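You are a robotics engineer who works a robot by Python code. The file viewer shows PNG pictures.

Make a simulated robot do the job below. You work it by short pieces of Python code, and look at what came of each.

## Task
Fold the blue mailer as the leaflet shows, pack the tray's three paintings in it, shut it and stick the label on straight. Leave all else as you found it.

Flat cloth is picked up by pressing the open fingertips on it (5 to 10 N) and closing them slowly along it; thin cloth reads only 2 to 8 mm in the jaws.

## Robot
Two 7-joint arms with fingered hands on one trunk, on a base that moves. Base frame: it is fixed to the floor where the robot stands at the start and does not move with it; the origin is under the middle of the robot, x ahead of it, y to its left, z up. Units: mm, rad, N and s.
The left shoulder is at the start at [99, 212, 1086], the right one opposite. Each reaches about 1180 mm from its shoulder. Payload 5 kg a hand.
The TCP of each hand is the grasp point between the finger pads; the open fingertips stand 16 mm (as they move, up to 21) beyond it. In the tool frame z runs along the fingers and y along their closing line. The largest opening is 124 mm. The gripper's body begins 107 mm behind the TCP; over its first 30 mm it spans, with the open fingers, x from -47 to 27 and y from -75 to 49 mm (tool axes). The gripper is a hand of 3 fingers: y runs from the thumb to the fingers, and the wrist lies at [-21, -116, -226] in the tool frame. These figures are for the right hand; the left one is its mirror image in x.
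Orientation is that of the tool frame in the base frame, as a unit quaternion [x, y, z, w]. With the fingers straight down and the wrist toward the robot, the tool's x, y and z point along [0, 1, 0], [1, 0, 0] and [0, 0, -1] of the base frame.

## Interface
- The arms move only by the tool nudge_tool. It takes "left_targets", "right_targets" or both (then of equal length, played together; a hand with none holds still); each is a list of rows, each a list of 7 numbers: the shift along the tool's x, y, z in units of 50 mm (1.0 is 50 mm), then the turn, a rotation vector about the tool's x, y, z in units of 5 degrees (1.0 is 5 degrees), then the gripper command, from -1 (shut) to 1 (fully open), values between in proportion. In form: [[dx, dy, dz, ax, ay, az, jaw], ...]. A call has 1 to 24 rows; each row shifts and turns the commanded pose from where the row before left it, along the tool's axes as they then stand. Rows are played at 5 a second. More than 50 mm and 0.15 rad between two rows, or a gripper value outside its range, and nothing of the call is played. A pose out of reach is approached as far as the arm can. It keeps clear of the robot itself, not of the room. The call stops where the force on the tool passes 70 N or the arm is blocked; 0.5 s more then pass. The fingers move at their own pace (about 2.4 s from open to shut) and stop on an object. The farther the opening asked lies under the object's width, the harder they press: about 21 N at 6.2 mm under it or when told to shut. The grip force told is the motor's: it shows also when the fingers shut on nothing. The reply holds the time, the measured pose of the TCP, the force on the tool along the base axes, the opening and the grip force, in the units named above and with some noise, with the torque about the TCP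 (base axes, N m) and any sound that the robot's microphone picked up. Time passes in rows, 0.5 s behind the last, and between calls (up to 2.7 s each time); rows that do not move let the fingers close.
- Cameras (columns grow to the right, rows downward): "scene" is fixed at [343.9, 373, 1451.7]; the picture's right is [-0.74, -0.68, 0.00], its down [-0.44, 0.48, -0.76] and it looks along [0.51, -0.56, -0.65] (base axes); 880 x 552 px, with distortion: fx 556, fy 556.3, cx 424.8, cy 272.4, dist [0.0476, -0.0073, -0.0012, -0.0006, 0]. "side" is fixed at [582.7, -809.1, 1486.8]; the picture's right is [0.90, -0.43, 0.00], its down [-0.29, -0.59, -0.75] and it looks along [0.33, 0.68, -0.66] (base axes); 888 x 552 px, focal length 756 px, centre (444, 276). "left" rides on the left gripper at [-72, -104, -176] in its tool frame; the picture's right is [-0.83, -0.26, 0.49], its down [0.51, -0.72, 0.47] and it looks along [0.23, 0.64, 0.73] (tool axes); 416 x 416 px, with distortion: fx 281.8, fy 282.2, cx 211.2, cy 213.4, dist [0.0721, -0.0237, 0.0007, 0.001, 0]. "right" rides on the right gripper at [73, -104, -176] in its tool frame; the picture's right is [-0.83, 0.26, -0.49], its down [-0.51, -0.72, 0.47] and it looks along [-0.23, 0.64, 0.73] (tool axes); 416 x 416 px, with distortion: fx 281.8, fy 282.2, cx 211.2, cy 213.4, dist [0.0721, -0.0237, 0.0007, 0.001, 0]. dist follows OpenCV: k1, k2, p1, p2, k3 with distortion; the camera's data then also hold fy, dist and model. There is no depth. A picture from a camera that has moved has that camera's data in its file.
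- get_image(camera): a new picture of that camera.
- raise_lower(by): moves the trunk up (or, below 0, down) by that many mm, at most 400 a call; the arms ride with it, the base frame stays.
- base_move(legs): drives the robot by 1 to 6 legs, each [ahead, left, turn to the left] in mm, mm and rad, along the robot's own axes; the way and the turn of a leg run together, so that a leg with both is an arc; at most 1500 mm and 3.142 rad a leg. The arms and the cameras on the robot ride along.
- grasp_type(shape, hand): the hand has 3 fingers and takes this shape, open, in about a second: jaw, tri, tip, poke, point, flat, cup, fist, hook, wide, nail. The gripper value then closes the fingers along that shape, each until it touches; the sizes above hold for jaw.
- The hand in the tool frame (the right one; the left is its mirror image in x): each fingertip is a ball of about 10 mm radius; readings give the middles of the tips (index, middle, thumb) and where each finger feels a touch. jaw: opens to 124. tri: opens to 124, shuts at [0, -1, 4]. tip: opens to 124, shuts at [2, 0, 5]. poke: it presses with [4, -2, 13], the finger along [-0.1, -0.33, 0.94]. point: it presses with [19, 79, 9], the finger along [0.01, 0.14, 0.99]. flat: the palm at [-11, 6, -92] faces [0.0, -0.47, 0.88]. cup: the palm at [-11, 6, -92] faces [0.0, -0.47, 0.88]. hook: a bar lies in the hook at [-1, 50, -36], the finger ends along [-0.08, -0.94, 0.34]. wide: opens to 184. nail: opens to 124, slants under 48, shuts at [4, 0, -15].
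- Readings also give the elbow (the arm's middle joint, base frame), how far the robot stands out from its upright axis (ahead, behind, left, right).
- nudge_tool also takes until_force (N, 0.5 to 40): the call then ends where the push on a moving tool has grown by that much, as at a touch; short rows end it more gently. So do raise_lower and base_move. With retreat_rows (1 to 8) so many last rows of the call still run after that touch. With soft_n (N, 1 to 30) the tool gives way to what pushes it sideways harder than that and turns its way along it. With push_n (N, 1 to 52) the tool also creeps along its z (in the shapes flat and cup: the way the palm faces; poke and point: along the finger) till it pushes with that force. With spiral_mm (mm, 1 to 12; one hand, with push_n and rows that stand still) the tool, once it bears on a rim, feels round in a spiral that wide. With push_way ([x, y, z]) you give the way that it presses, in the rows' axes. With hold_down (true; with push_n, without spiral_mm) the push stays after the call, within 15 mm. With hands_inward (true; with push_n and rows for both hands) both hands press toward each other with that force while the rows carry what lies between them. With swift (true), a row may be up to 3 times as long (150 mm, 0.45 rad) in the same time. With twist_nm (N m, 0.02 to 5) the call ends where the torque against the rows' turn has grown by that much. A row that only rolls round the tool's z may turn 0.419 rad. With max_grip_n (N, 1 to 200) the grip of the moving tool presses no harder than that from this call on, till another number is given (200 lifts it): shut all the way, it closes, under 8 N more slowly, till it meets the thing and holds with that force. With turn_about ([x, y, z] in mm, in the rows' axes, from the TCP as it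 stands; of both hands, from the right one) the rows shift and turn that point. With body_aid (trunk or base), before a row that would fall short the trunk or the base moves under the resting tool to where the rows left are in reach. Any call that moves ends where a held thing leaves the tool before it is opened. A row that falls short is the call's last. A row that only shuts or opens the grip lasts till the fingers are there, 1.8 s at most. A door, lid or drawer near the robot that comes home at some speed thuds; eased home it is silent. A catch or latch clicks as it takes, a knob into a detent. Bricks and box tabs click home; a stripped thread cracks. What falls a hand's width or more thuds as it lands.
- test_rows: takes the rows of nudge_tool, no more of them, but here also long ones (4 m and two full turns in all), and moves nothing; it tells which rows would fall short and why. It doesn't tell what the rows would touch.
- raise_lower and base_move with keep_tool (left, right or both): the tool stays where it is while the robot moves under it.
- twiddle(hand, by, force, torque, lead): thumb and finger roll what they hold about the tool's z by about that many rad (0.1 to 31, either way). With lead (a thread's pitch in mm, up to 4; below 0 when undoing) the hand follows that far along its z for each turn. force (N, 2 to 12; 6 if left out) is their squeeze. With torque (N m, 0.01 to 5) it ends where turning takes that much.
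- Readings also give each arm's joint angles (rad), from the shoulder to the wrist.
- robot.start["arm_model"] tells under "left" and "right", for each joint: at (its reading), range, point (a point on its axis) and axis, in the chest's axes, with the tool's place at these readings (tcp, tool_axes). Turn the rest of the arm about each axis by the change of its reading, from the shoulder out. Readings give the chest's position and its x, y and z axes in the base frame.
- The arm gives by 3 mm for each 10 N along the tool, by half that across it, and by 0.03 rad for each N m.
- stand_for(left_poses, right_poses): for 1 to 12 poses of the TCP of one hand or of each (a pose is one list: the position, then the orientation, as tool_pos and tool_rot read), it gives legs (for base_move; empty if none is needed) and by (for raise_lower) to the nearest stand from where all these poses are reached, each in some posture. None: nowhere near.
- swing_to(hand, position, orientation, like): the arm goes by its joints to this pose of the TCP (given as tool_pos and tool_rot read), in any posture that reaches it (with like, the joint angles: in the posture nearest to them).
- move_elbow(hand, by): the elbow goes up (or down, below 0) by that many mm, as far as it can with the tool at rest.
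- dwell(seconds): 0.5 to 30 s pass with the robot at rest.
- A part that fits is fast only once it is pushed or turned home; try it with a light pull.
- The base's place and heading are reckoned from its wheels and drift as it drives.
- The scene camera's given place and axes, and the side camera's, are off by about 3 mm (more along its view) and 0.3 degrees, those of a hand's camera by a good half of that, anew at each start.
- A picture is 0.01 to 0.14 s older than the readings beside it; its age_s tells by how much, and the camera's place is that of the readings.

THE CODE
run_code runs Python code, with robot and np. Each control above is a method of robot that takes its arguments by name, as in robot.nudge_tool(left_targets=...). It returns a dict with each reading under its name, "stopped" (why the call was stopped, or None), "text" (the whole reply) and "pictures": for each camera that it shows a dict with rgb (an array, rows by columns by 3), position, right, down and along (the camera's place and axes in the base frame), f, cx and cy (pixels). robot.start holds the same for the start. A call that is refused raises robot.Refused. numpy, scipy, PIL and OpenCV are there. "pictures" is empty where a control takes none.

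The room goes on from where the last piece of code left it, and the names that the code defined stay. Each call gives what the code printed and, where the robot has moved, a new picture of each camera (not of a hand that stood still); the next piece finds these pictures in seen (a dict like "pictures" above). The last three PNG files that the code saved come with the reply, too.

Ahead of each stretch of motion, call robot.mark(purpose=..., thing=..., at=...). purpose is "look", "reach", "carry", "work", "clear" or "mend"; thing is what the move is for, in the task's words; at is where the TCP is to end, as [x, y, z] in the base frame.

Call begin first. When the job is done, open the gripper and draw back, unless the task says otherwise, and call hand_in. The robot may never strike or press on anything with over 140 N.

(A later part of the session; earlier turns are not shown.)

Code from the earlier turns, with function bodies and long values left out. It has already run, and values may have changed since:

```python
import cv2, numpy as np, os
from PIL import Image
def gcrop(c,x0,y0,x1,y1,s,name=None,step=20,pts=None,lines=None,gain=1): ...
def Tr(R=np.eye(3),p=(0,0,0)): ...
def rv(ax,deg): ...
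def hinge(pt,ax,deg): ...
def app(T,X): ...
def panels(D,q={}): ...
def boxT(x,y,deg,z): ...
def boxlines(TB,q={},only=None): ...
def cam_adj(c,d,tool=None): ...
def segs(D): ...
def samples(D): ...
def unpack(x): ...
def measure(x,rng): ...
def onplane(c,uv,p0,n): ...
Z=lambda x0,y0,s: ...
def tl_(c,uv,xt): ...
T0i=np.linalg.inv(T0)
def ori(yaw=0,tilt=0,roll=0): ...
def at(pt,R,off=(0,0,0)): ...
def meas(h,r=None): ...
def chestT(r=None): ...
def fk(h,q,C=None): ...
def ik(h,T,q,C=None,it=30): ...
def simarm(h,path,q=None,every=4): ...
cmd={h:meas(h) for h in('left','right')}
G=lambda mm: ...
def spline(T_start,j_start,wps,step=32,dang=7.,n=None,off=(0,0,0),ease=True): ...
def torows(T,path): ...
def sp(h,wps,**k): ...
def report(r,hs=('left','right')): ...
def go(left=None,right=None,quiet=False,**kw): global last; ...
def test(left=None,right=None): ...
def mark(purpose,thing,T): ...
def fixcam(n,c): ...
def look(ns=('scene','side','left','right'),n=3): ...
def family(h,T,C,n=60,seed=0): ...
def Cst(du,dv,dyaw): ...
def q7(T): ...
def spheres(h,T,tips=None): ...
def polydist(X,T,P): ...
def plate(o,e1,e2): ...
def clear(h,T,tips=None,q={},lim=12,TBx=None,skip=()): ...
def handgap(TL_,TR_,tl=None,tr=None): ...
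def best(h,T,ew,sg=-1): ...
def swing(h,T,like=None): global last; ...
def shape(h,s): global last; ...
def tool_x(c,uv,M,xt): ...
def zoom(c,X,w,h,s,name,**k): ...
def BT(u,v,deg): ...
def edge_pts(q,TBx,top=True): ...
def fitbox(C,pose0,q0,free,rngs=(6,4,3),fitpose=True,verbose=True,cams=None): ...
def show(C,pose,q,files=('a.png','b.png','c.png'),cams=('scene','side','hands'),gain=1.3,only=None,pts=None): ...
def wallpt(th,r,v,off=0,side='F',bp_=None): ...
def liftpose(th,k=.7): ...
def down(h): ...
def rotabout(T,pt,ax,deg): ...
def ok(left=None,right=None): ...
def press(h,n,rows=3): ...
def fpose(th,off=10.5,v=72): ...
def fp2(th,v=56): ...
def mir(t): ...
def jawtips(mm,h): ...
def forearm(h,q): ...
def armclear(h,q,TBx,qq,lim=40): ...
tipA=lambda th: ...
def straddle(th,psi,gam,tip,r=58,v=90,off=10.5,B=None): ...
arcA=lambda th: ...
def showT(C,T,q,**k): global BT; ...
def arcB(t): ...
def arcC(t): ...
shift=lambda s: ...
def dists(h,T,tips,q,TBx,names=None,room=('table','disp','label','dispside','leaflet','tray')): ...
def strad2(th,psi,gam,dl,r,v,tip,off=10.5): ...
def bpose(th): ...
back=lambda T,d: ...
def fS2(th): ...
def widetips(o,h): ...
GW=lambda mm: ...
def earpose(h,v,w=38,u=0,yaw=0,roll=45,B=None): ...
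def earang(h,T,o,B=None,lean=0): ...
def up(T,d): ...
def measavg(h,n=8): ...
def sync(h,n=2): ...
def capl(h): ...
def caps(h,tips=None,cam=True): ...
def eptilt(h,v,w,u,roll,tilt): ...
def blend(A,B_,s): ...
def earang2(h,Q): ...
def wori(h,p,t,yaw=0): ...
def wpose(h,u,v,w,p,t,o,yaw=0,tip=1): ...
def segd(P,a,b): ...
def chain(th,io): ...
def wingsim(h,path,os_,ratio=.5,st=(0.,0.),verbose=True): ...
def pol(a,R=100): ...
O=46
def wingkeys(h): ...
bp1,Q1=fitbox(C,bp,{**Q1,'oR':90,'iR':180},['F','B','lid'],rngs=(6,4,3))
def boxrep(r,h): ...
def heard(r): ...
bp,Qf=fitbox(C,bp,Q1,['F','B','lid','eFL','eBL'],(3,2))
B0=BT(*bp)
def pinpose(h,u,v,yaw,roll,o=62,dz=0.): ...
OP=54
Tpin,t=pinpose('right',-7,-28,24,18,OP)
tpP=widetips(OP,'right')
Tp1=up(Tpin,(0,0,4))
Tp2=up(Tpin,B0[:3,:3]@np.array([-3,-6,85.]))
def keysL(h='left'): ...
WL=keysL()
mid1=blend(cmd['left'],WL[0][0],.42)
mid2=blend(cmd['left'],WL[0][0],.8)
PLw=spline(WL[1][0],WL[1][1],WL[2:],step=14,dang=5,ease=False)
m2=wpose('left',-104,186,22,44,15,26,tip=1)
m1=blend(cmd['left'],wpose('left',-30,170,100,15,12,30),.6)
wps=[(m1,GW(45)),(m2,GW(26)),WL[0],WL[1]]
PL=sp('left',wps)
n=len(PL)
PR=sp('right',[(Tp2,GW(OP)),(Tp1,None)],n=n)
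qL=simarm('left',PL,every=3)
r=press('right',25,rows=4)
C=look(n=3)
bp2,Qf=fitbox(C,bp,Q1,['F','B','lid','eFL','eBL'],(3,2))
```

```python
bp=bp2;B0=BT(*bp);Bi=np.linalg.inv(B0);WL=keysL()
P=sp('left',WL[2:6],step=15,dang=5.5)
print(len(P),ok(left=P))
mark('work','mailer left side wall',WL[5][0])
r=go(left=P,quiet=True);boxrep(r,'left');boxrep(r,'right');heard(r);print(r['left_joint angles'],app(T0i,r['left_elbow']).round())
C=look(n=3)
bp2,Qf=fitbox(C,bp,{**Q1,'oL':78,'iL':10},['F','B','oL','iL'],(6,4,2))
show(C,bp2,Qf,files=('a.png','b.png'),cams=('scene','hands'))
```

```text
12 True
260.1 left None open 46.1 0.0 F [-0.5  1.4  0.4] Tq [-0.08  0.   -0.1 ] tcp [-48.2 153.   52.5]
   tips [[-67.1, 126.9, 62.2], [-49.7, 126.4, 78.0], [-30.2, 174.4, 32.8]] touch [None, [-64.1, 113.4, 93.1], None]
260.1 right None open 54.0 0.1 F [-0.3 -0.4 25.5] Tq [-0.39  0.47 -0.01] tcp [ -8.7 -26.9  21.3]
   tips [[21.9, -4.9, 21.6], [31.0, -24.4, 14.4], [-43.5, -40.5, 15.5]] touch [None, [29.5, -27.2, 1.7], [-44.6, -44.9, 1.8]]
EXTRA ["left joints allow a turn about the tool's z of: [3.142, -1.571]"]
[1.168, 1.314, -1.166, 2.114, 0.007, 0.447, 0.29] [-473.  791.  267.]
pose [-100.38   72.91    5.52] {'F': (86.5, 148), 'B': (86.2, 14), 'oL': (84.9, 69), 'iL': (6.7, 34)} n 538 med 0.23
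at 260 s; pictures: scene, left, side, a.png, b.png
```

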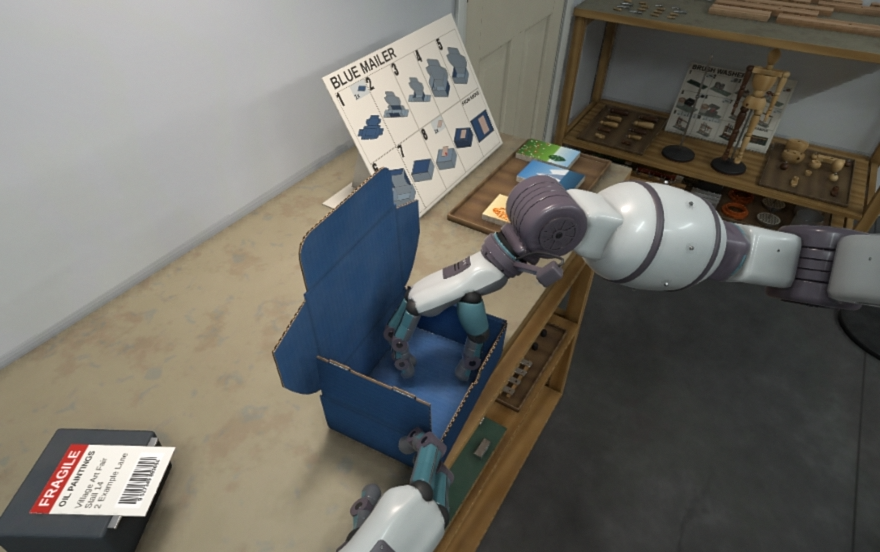

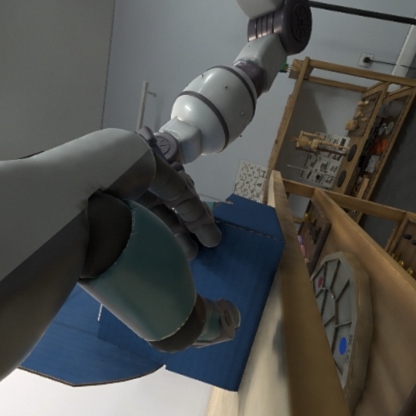

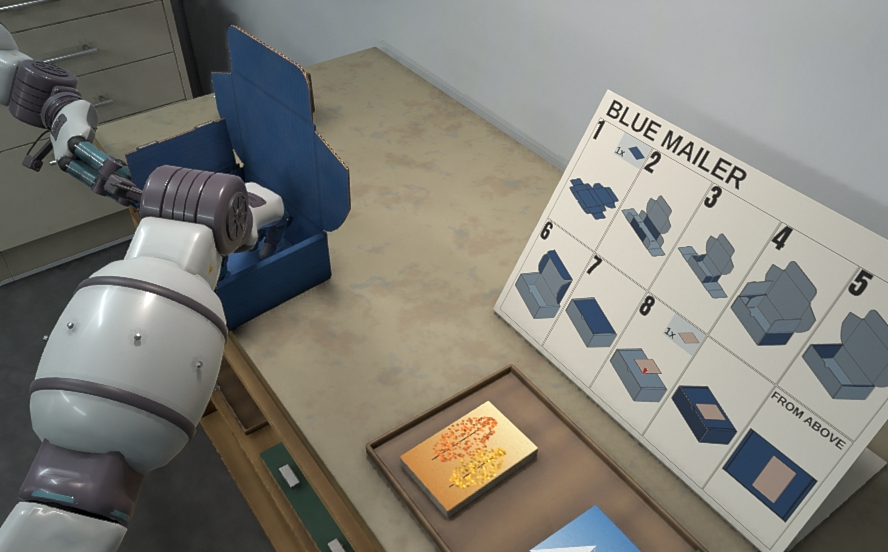

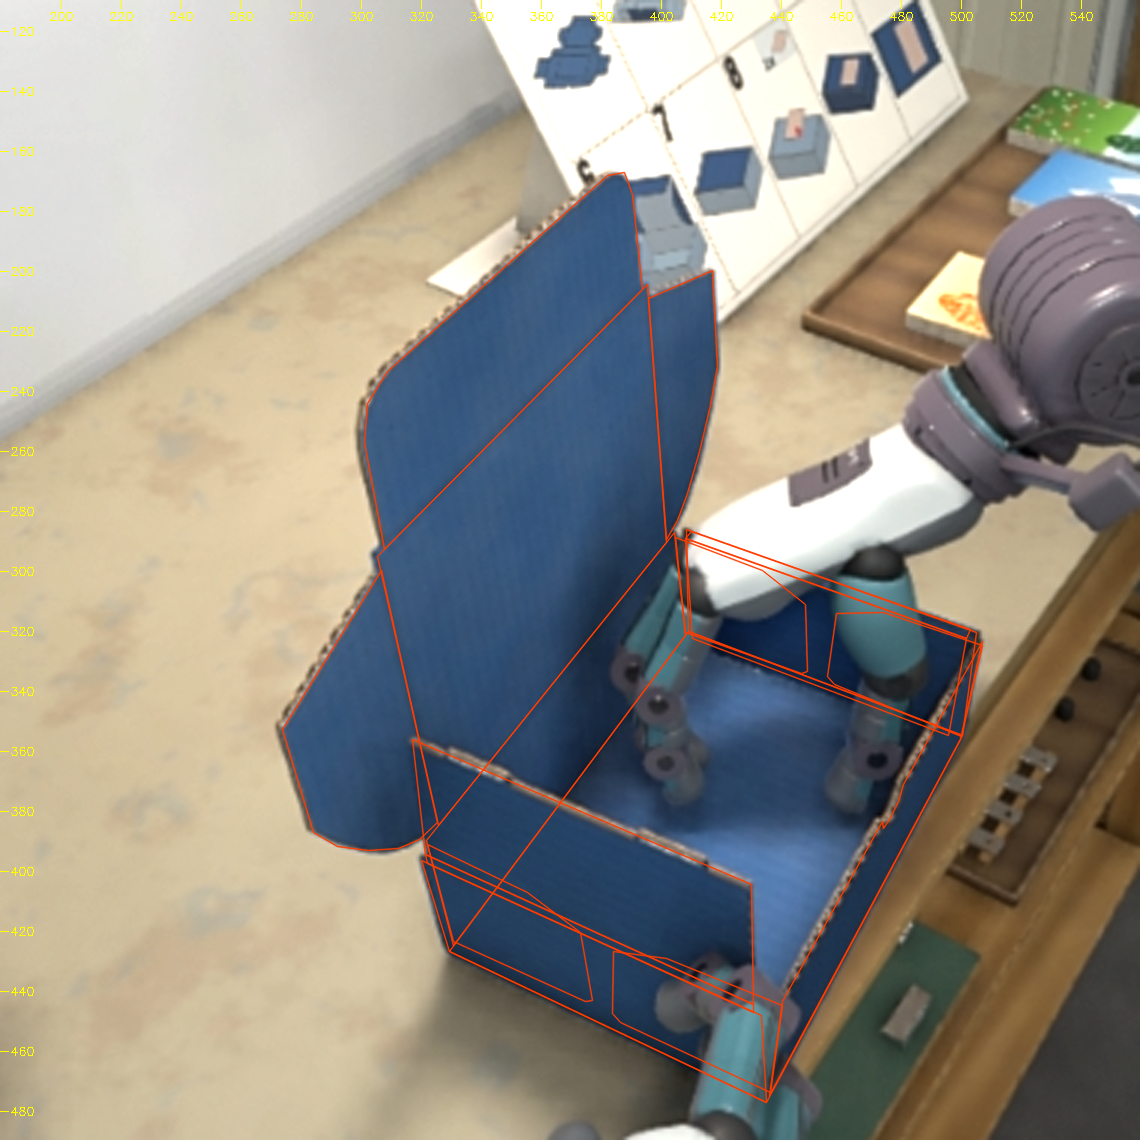

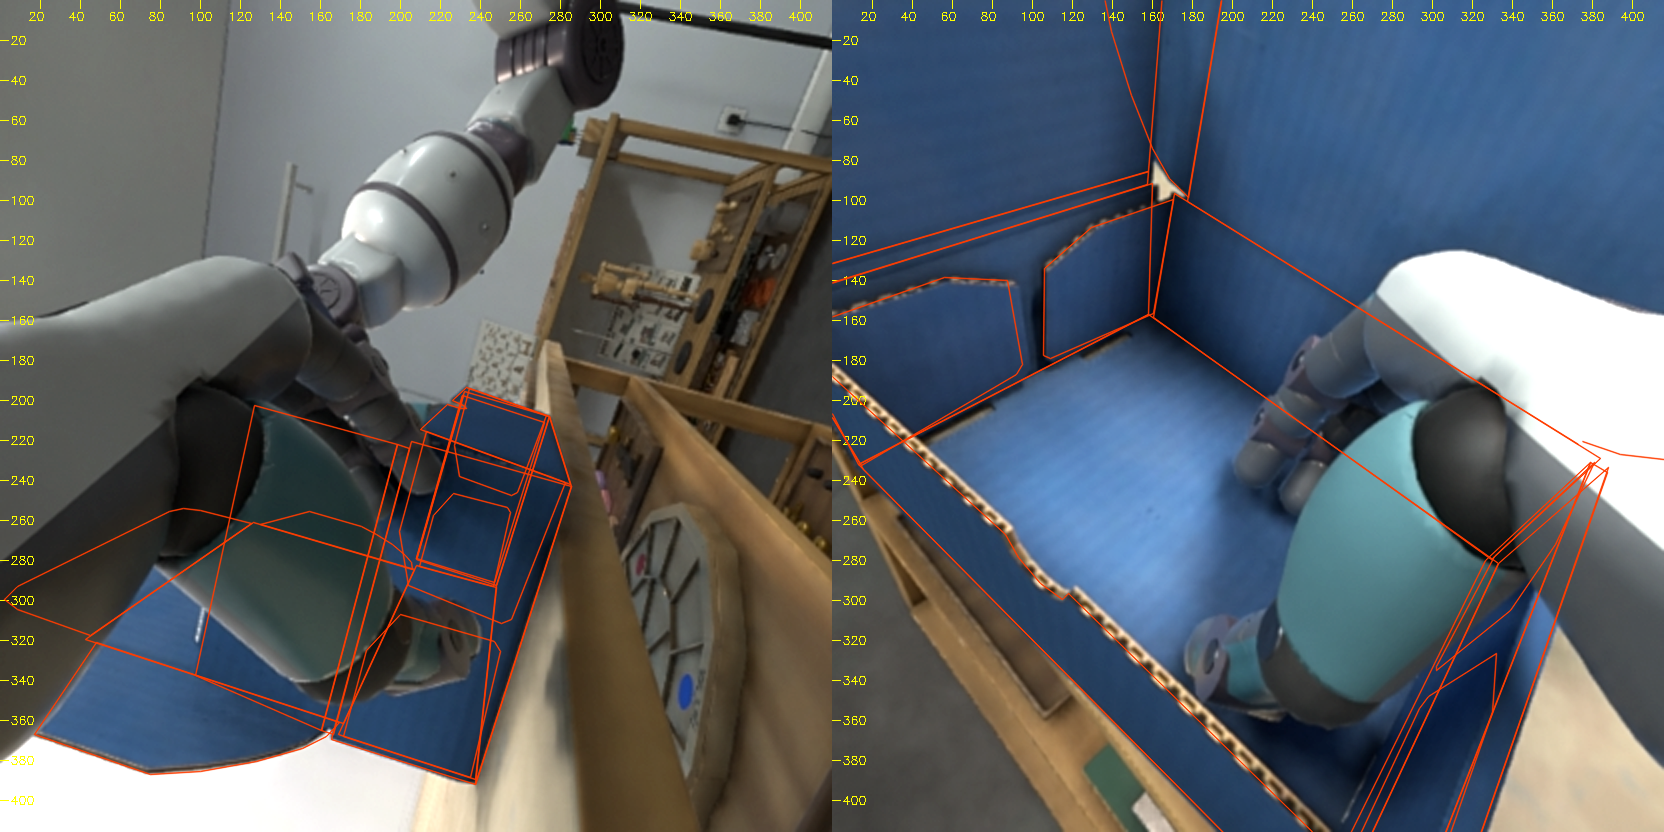

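```python
P=sp('left',WL[6:],step=15,dang=5.5)
print(len(P),ok(left=P))
if len(P)<=24 and ok(left=P):
    mark('work','mailer left inner wall',WL[-1][0])
    r=go(left=P,quiet=True);boxrep(r,'left');boxrep(r,'right');heard(r);print(r['left_joint angles'],app(T0i,r['left_elbow']).round())
    C=look(n=3)
    bp2,Qf=fitbox(C,bp,{**Q1,'oL':89,'iL':162},['F','B','oL','iL'],(6,4,2))
    show(C,bp2,Qf,files=('a.png','b.png'),cams=('scene','hands'))
```

```text
18 True
264.5 left None open 36.5 8.0 F [-1.5 -2.4  0.7] Tq [-0.02  0.01  0.  ] tcp [-13.5  96.7  23.7]
   tips [[-21.2, 71.7, 17.7], [2.9, 69.7, 21.6], [-12.5, 120.8, 21.7]] touch [[-20.9, 78.7, 15.4], None, None]
264.5 right None open 55.1 0.0 F [-0.6  1.1 25. ] Tq [-0.33  0.42  0.02] tcp [ -8.8 -26.7  20.9]
   tips [[21.8, -4.6, 21.1], [30.4, -25.5, 14.6], [-44.0, -39.6, 16.4]] touch [None, [30.4, -26.8, 3.0], [-44.3, -44.9, 1.3]]
EXTRA ["left joints allow a turn about the tool's z of: [0.0, -2.618]"]
[2.606, 0.71, -2.56, 2.091, 1.344, -0.188, 0.065] [-266.  593.  541.]
pose [-100.16   72.91    5.51] {'F': (86.2, 102), 'B': (86.3, 20), 'oL': (90.3, 9), 'iL': (161.3, 6)} n 391 med 0.23
at 265 s; pictures: scene, left, side, a.png, b.png
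```

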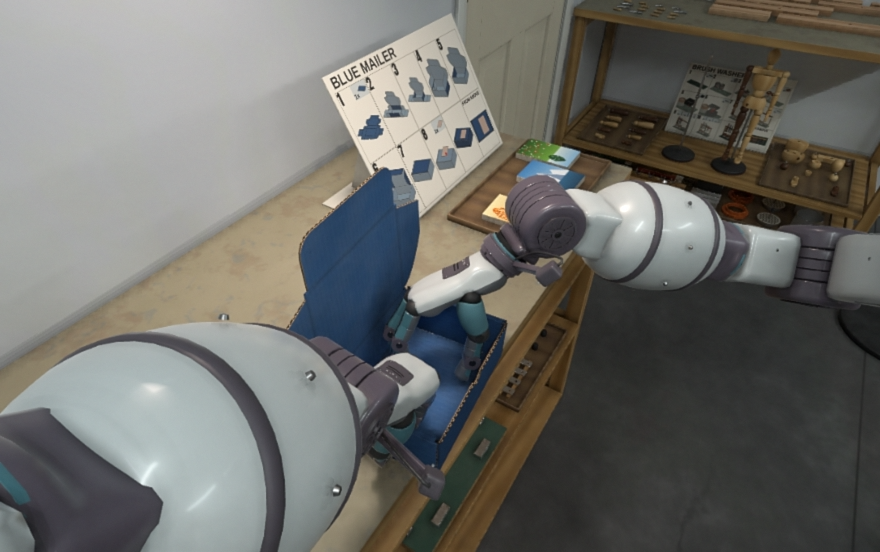

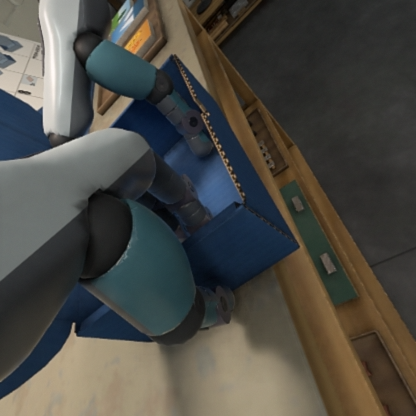

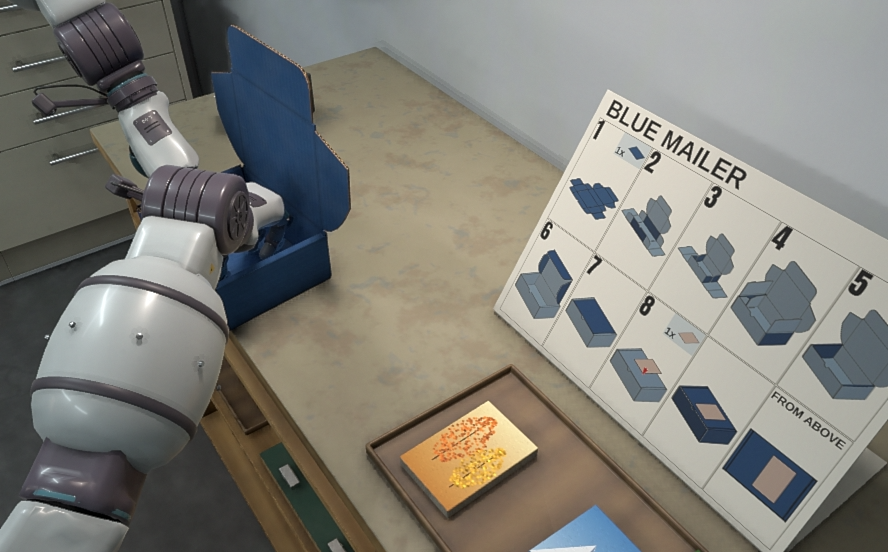

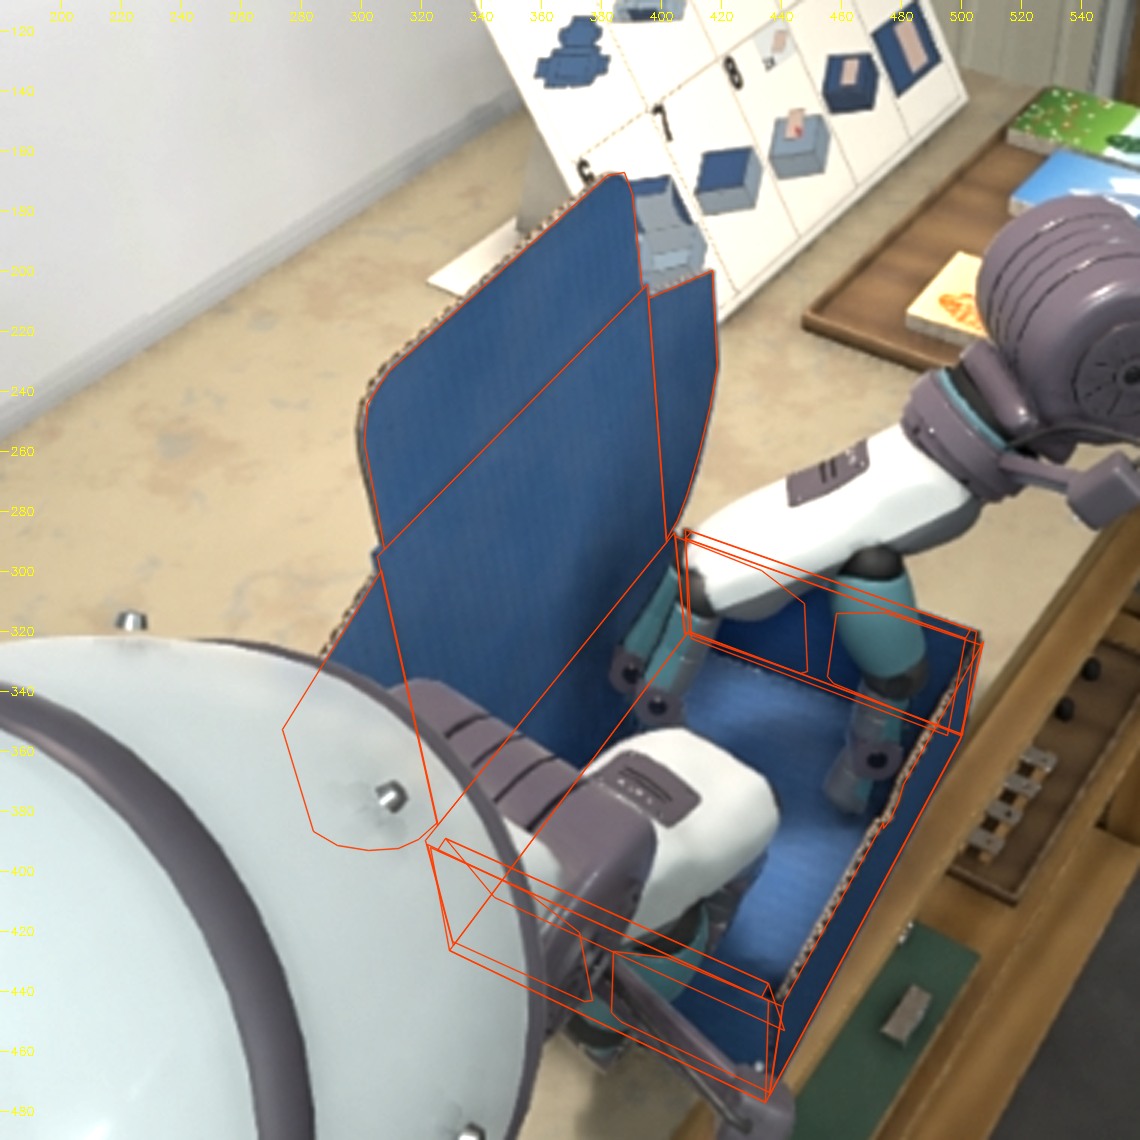

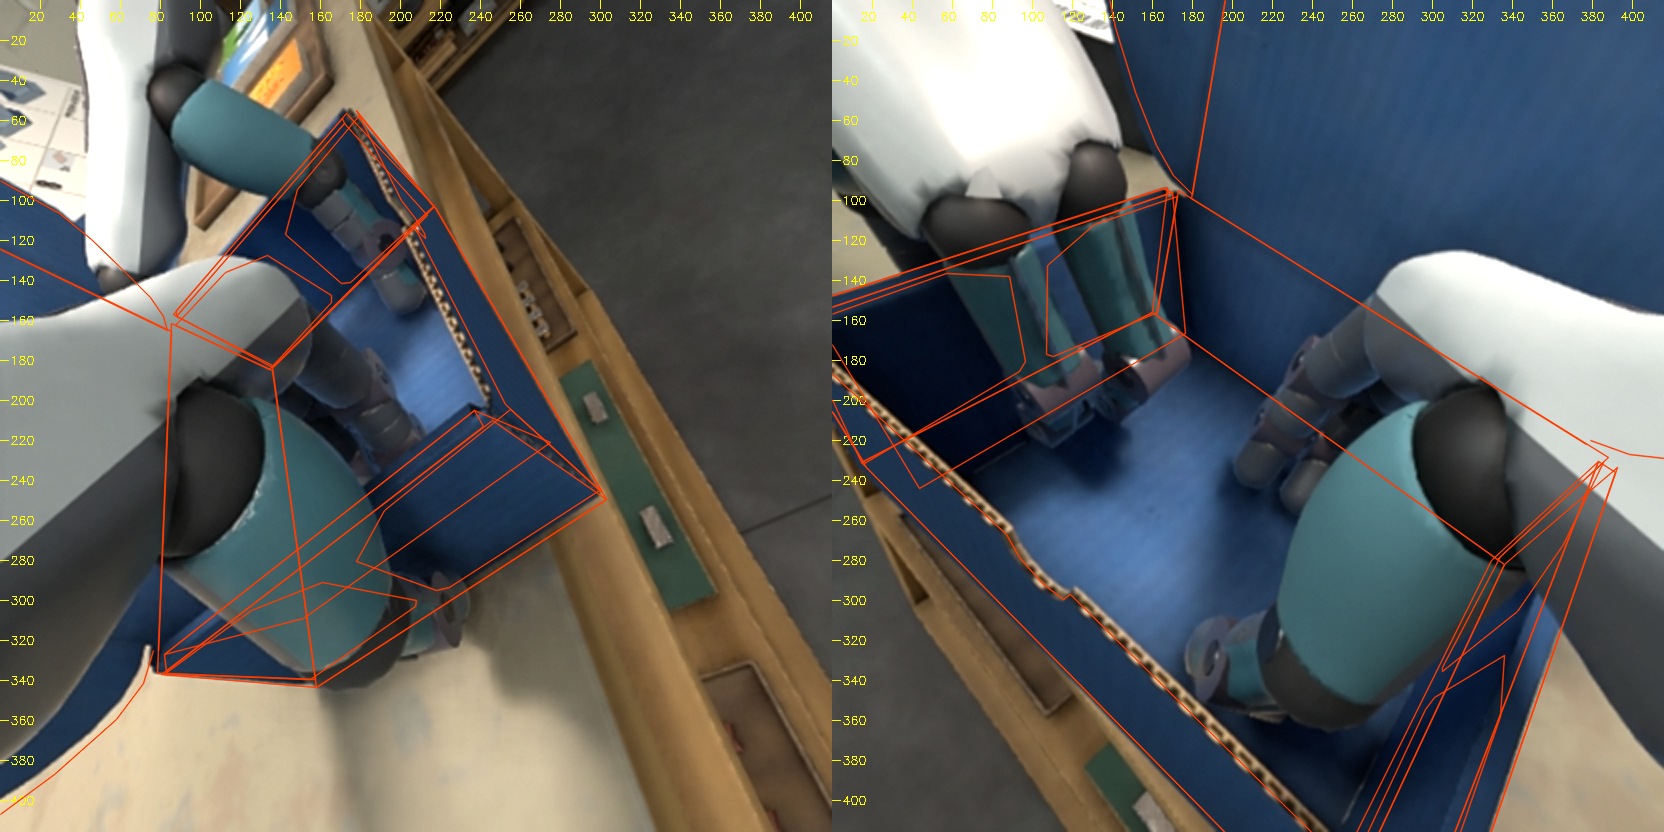

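```python
def lp(v,w=23.): return B0@Tr(wori('left',10,0),(-12.5,v,w))
print((Bi@cmd['left'])[:3,3])
P=[(lp(v),-1) for v in(100,103,107,111,115,119,123,126,128,128,128)]
print(ok(left=P))
mark('work','mailer left inner wall',P[-1][0])
r=go(left=P,quiet=True,until_force=19);boxrep(r,'left');boxrep(r,'right');heard(r)
C=look(n=3)
zoom(C['right'],app(B0,(0,100,10)),190,170,6,'a.png',gain=2.2)
zoom(C['left'],app(B0,(-77,105,40)),170,170,6,'b.png',gain=1.8)
```

```text
[-12.52094453  97.          22.95442326]
True
267.0 left None open 19.4 21.2 F [  0.6 -11.1   0.1] Tq [-0.09 -0.01  0.03] tcp [-13.5 123.2  25.5]
   tips [[-22.0, 105.3, 19.5], [2.8, 104.1, 24.0], [-14.5, 129.3, 26.3]] touch [[-22.1, 111.2, 19.8], [1.9, 112.2, 24.1], [-14.4, 121.9, 26.5]]
267.0 right None open 54.9 0.0 F [ 1.9  6.8 26.5] Tq [-0.2   0.42 -0.03] tcp [ -8.6 -25.7  21.2]
   tips [[22.0, -3.7, 21.7], [30.6, -24.8, 14.1], [-42.9, -37.8, 15.0]] touch [None, [31.3, -26.5, 1.2], [-44.1, -42.3, 2.3]]
EXTRA ["left joints allow a turn about the tool's z of: [0.0, 0.0]"]
at 267 s; pictures: scene, left, side, a.png, b.png
```

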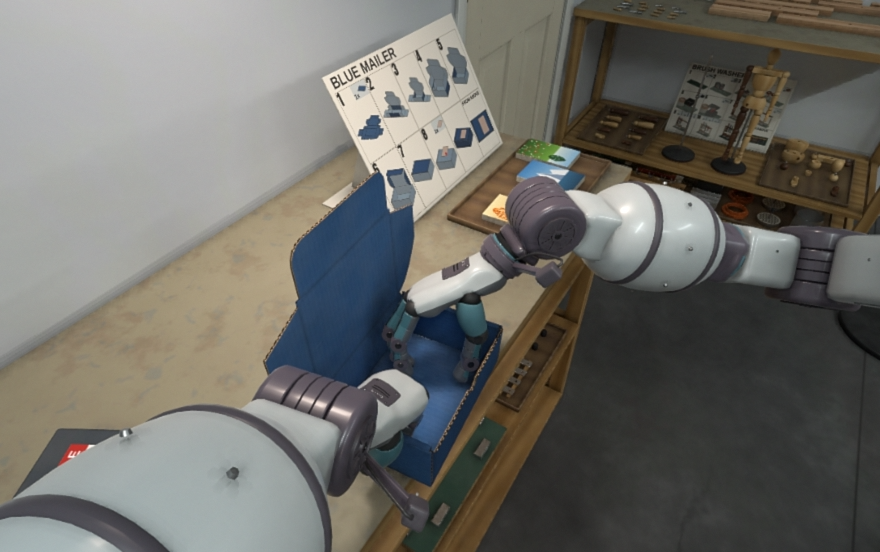

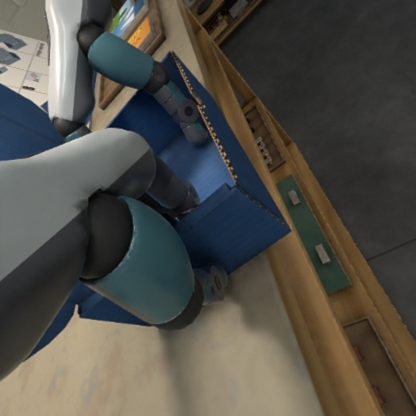

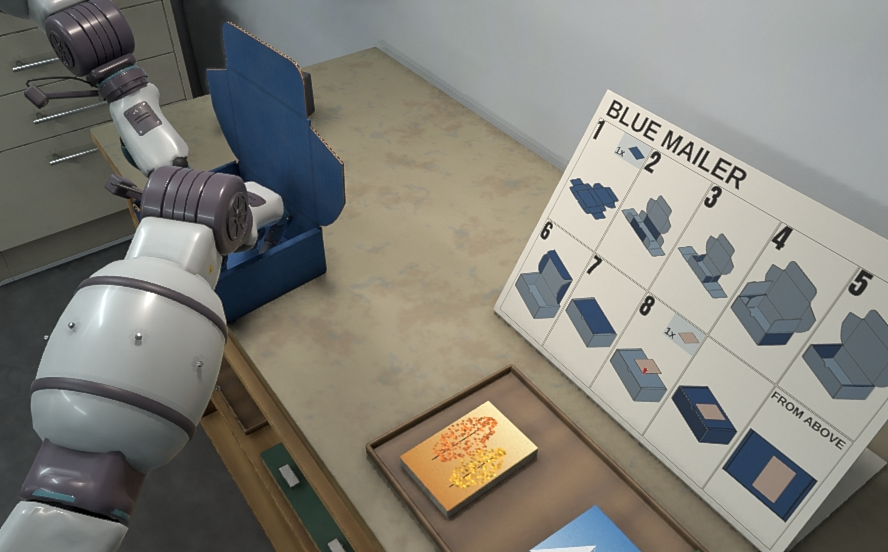

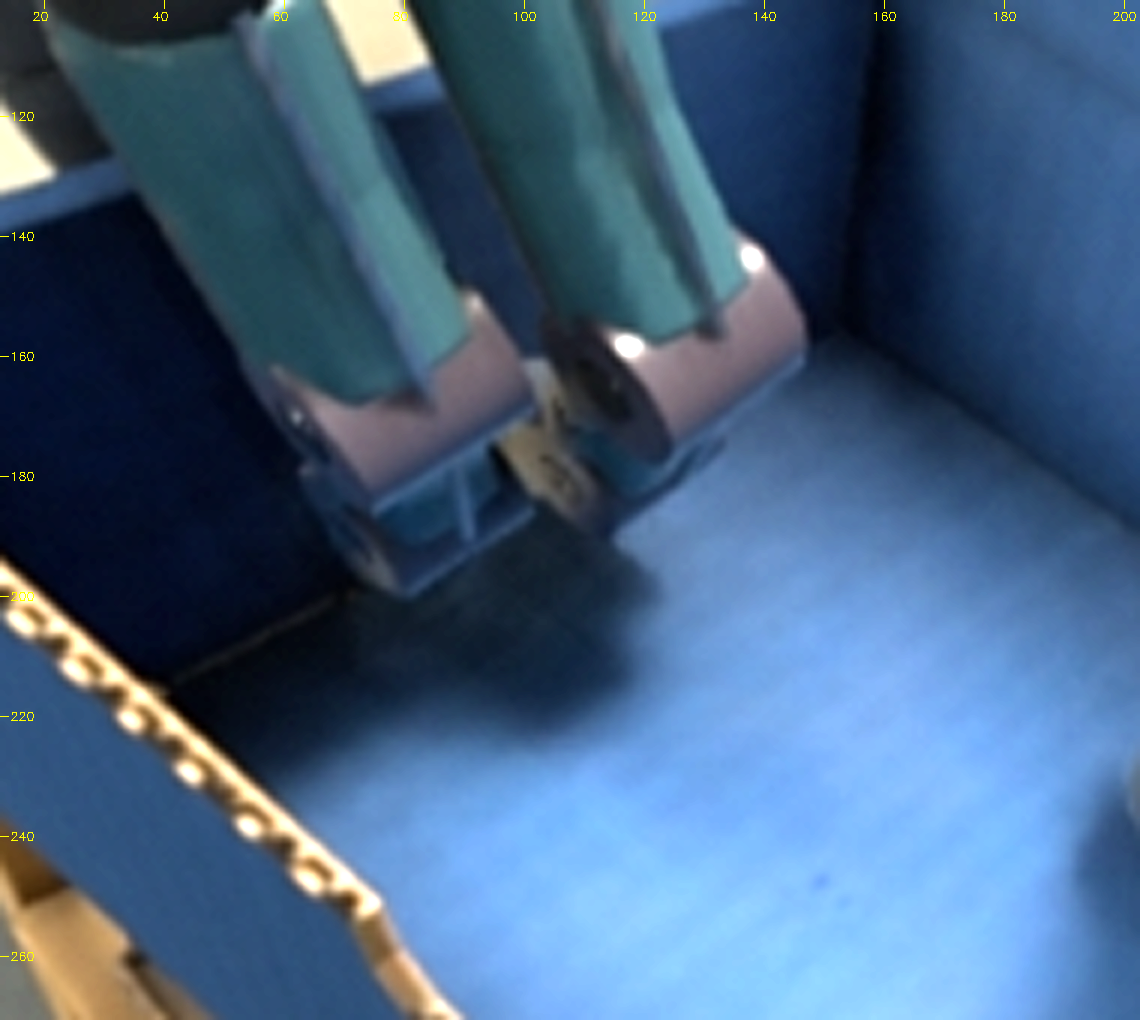

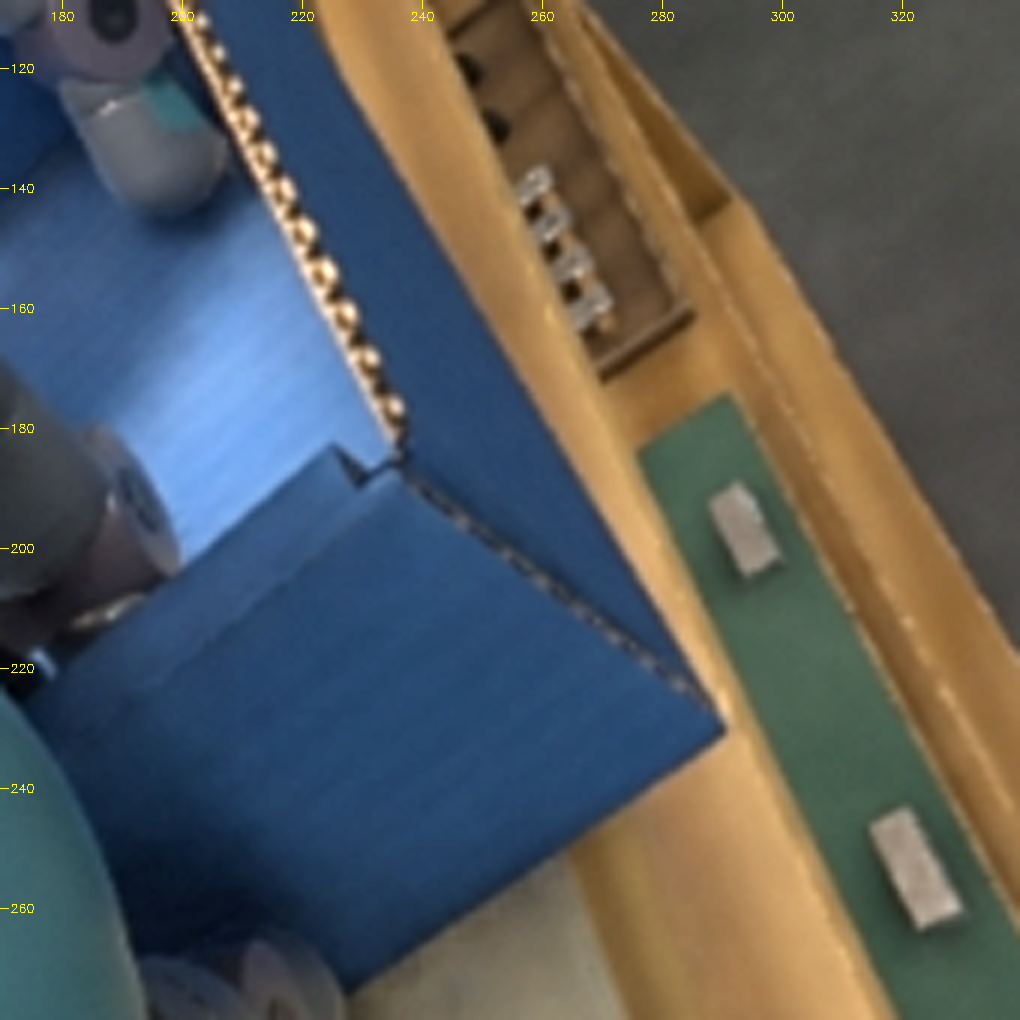

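```python
P=[(lp(121,23.5),GW(40)),(lp(116,26),GW(56)),(lp(116,26),GW(56)),(lp(116,26),GW(56))]
mark('clear','mailer left inner wall',P[-1][0])
r=go(left=P,quiet=True);boxrep(r,'left');boxrep(r,'right');heard(r);print(r['left_joint angles'],app(T0i,r['left_elbow']).round())
C=look(n=3)
zoom(C['right'],app(B0,(0,100,10)),190,170,6,'a.png',gain=2.6)
bp2,Qf=fitbox(C,np.array(bp)+[-1,10.5,0],{**Q1,'oL':90,'iL':180},['F','B','lid','oL'],(5,3,2))
show(C,bp2,Qf,files=('b.png','c.png'),cams=('scene','hands'))
```

```text
268.3 left None open 43.6 0.0 F [-0.2  0.3 -0.8] Tq [ 0.   -0.02  0.01] tcp [-13.9 115.4  26.5]
   tips [[-21.7, 81.9, 19.9], [2.2, 81.8, 24.3], [-13.6, 151.2, 24.1]] touch []
268.3 right None open 54.7 0.0 F [ 1.6  5.  25.3] Tq [-0.23  0.46 -0.29] tcp [ -8.1 -27.   21.2]
   tips [[22.5, -5.1, 21.4], [30.5, -25.5, 14.4], [-43.5, -40.5, 15.3]] touch [None, [30.8, -27.2, 1.8], [-44.4, -44.4, 2.2]]
EXTRA ["left joints allow a turn about the tool's z of: [0.0, 0.0]", 'heard: click, click']
[2.403, 0.925, -2.262, 2.105, 1.421, -0.436, -0.168] [-289.  667.  455.]
pose [-100.55   83.82    5.8 ] {'F': (86.0, 98), 'B': (86.3, 16), 'lid': (1.4, 9), 'oL': (89.6, 22)} n 399 med 0.21
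at 268 s; pictures: scene, left, side, a.png, b.png, c.png
```

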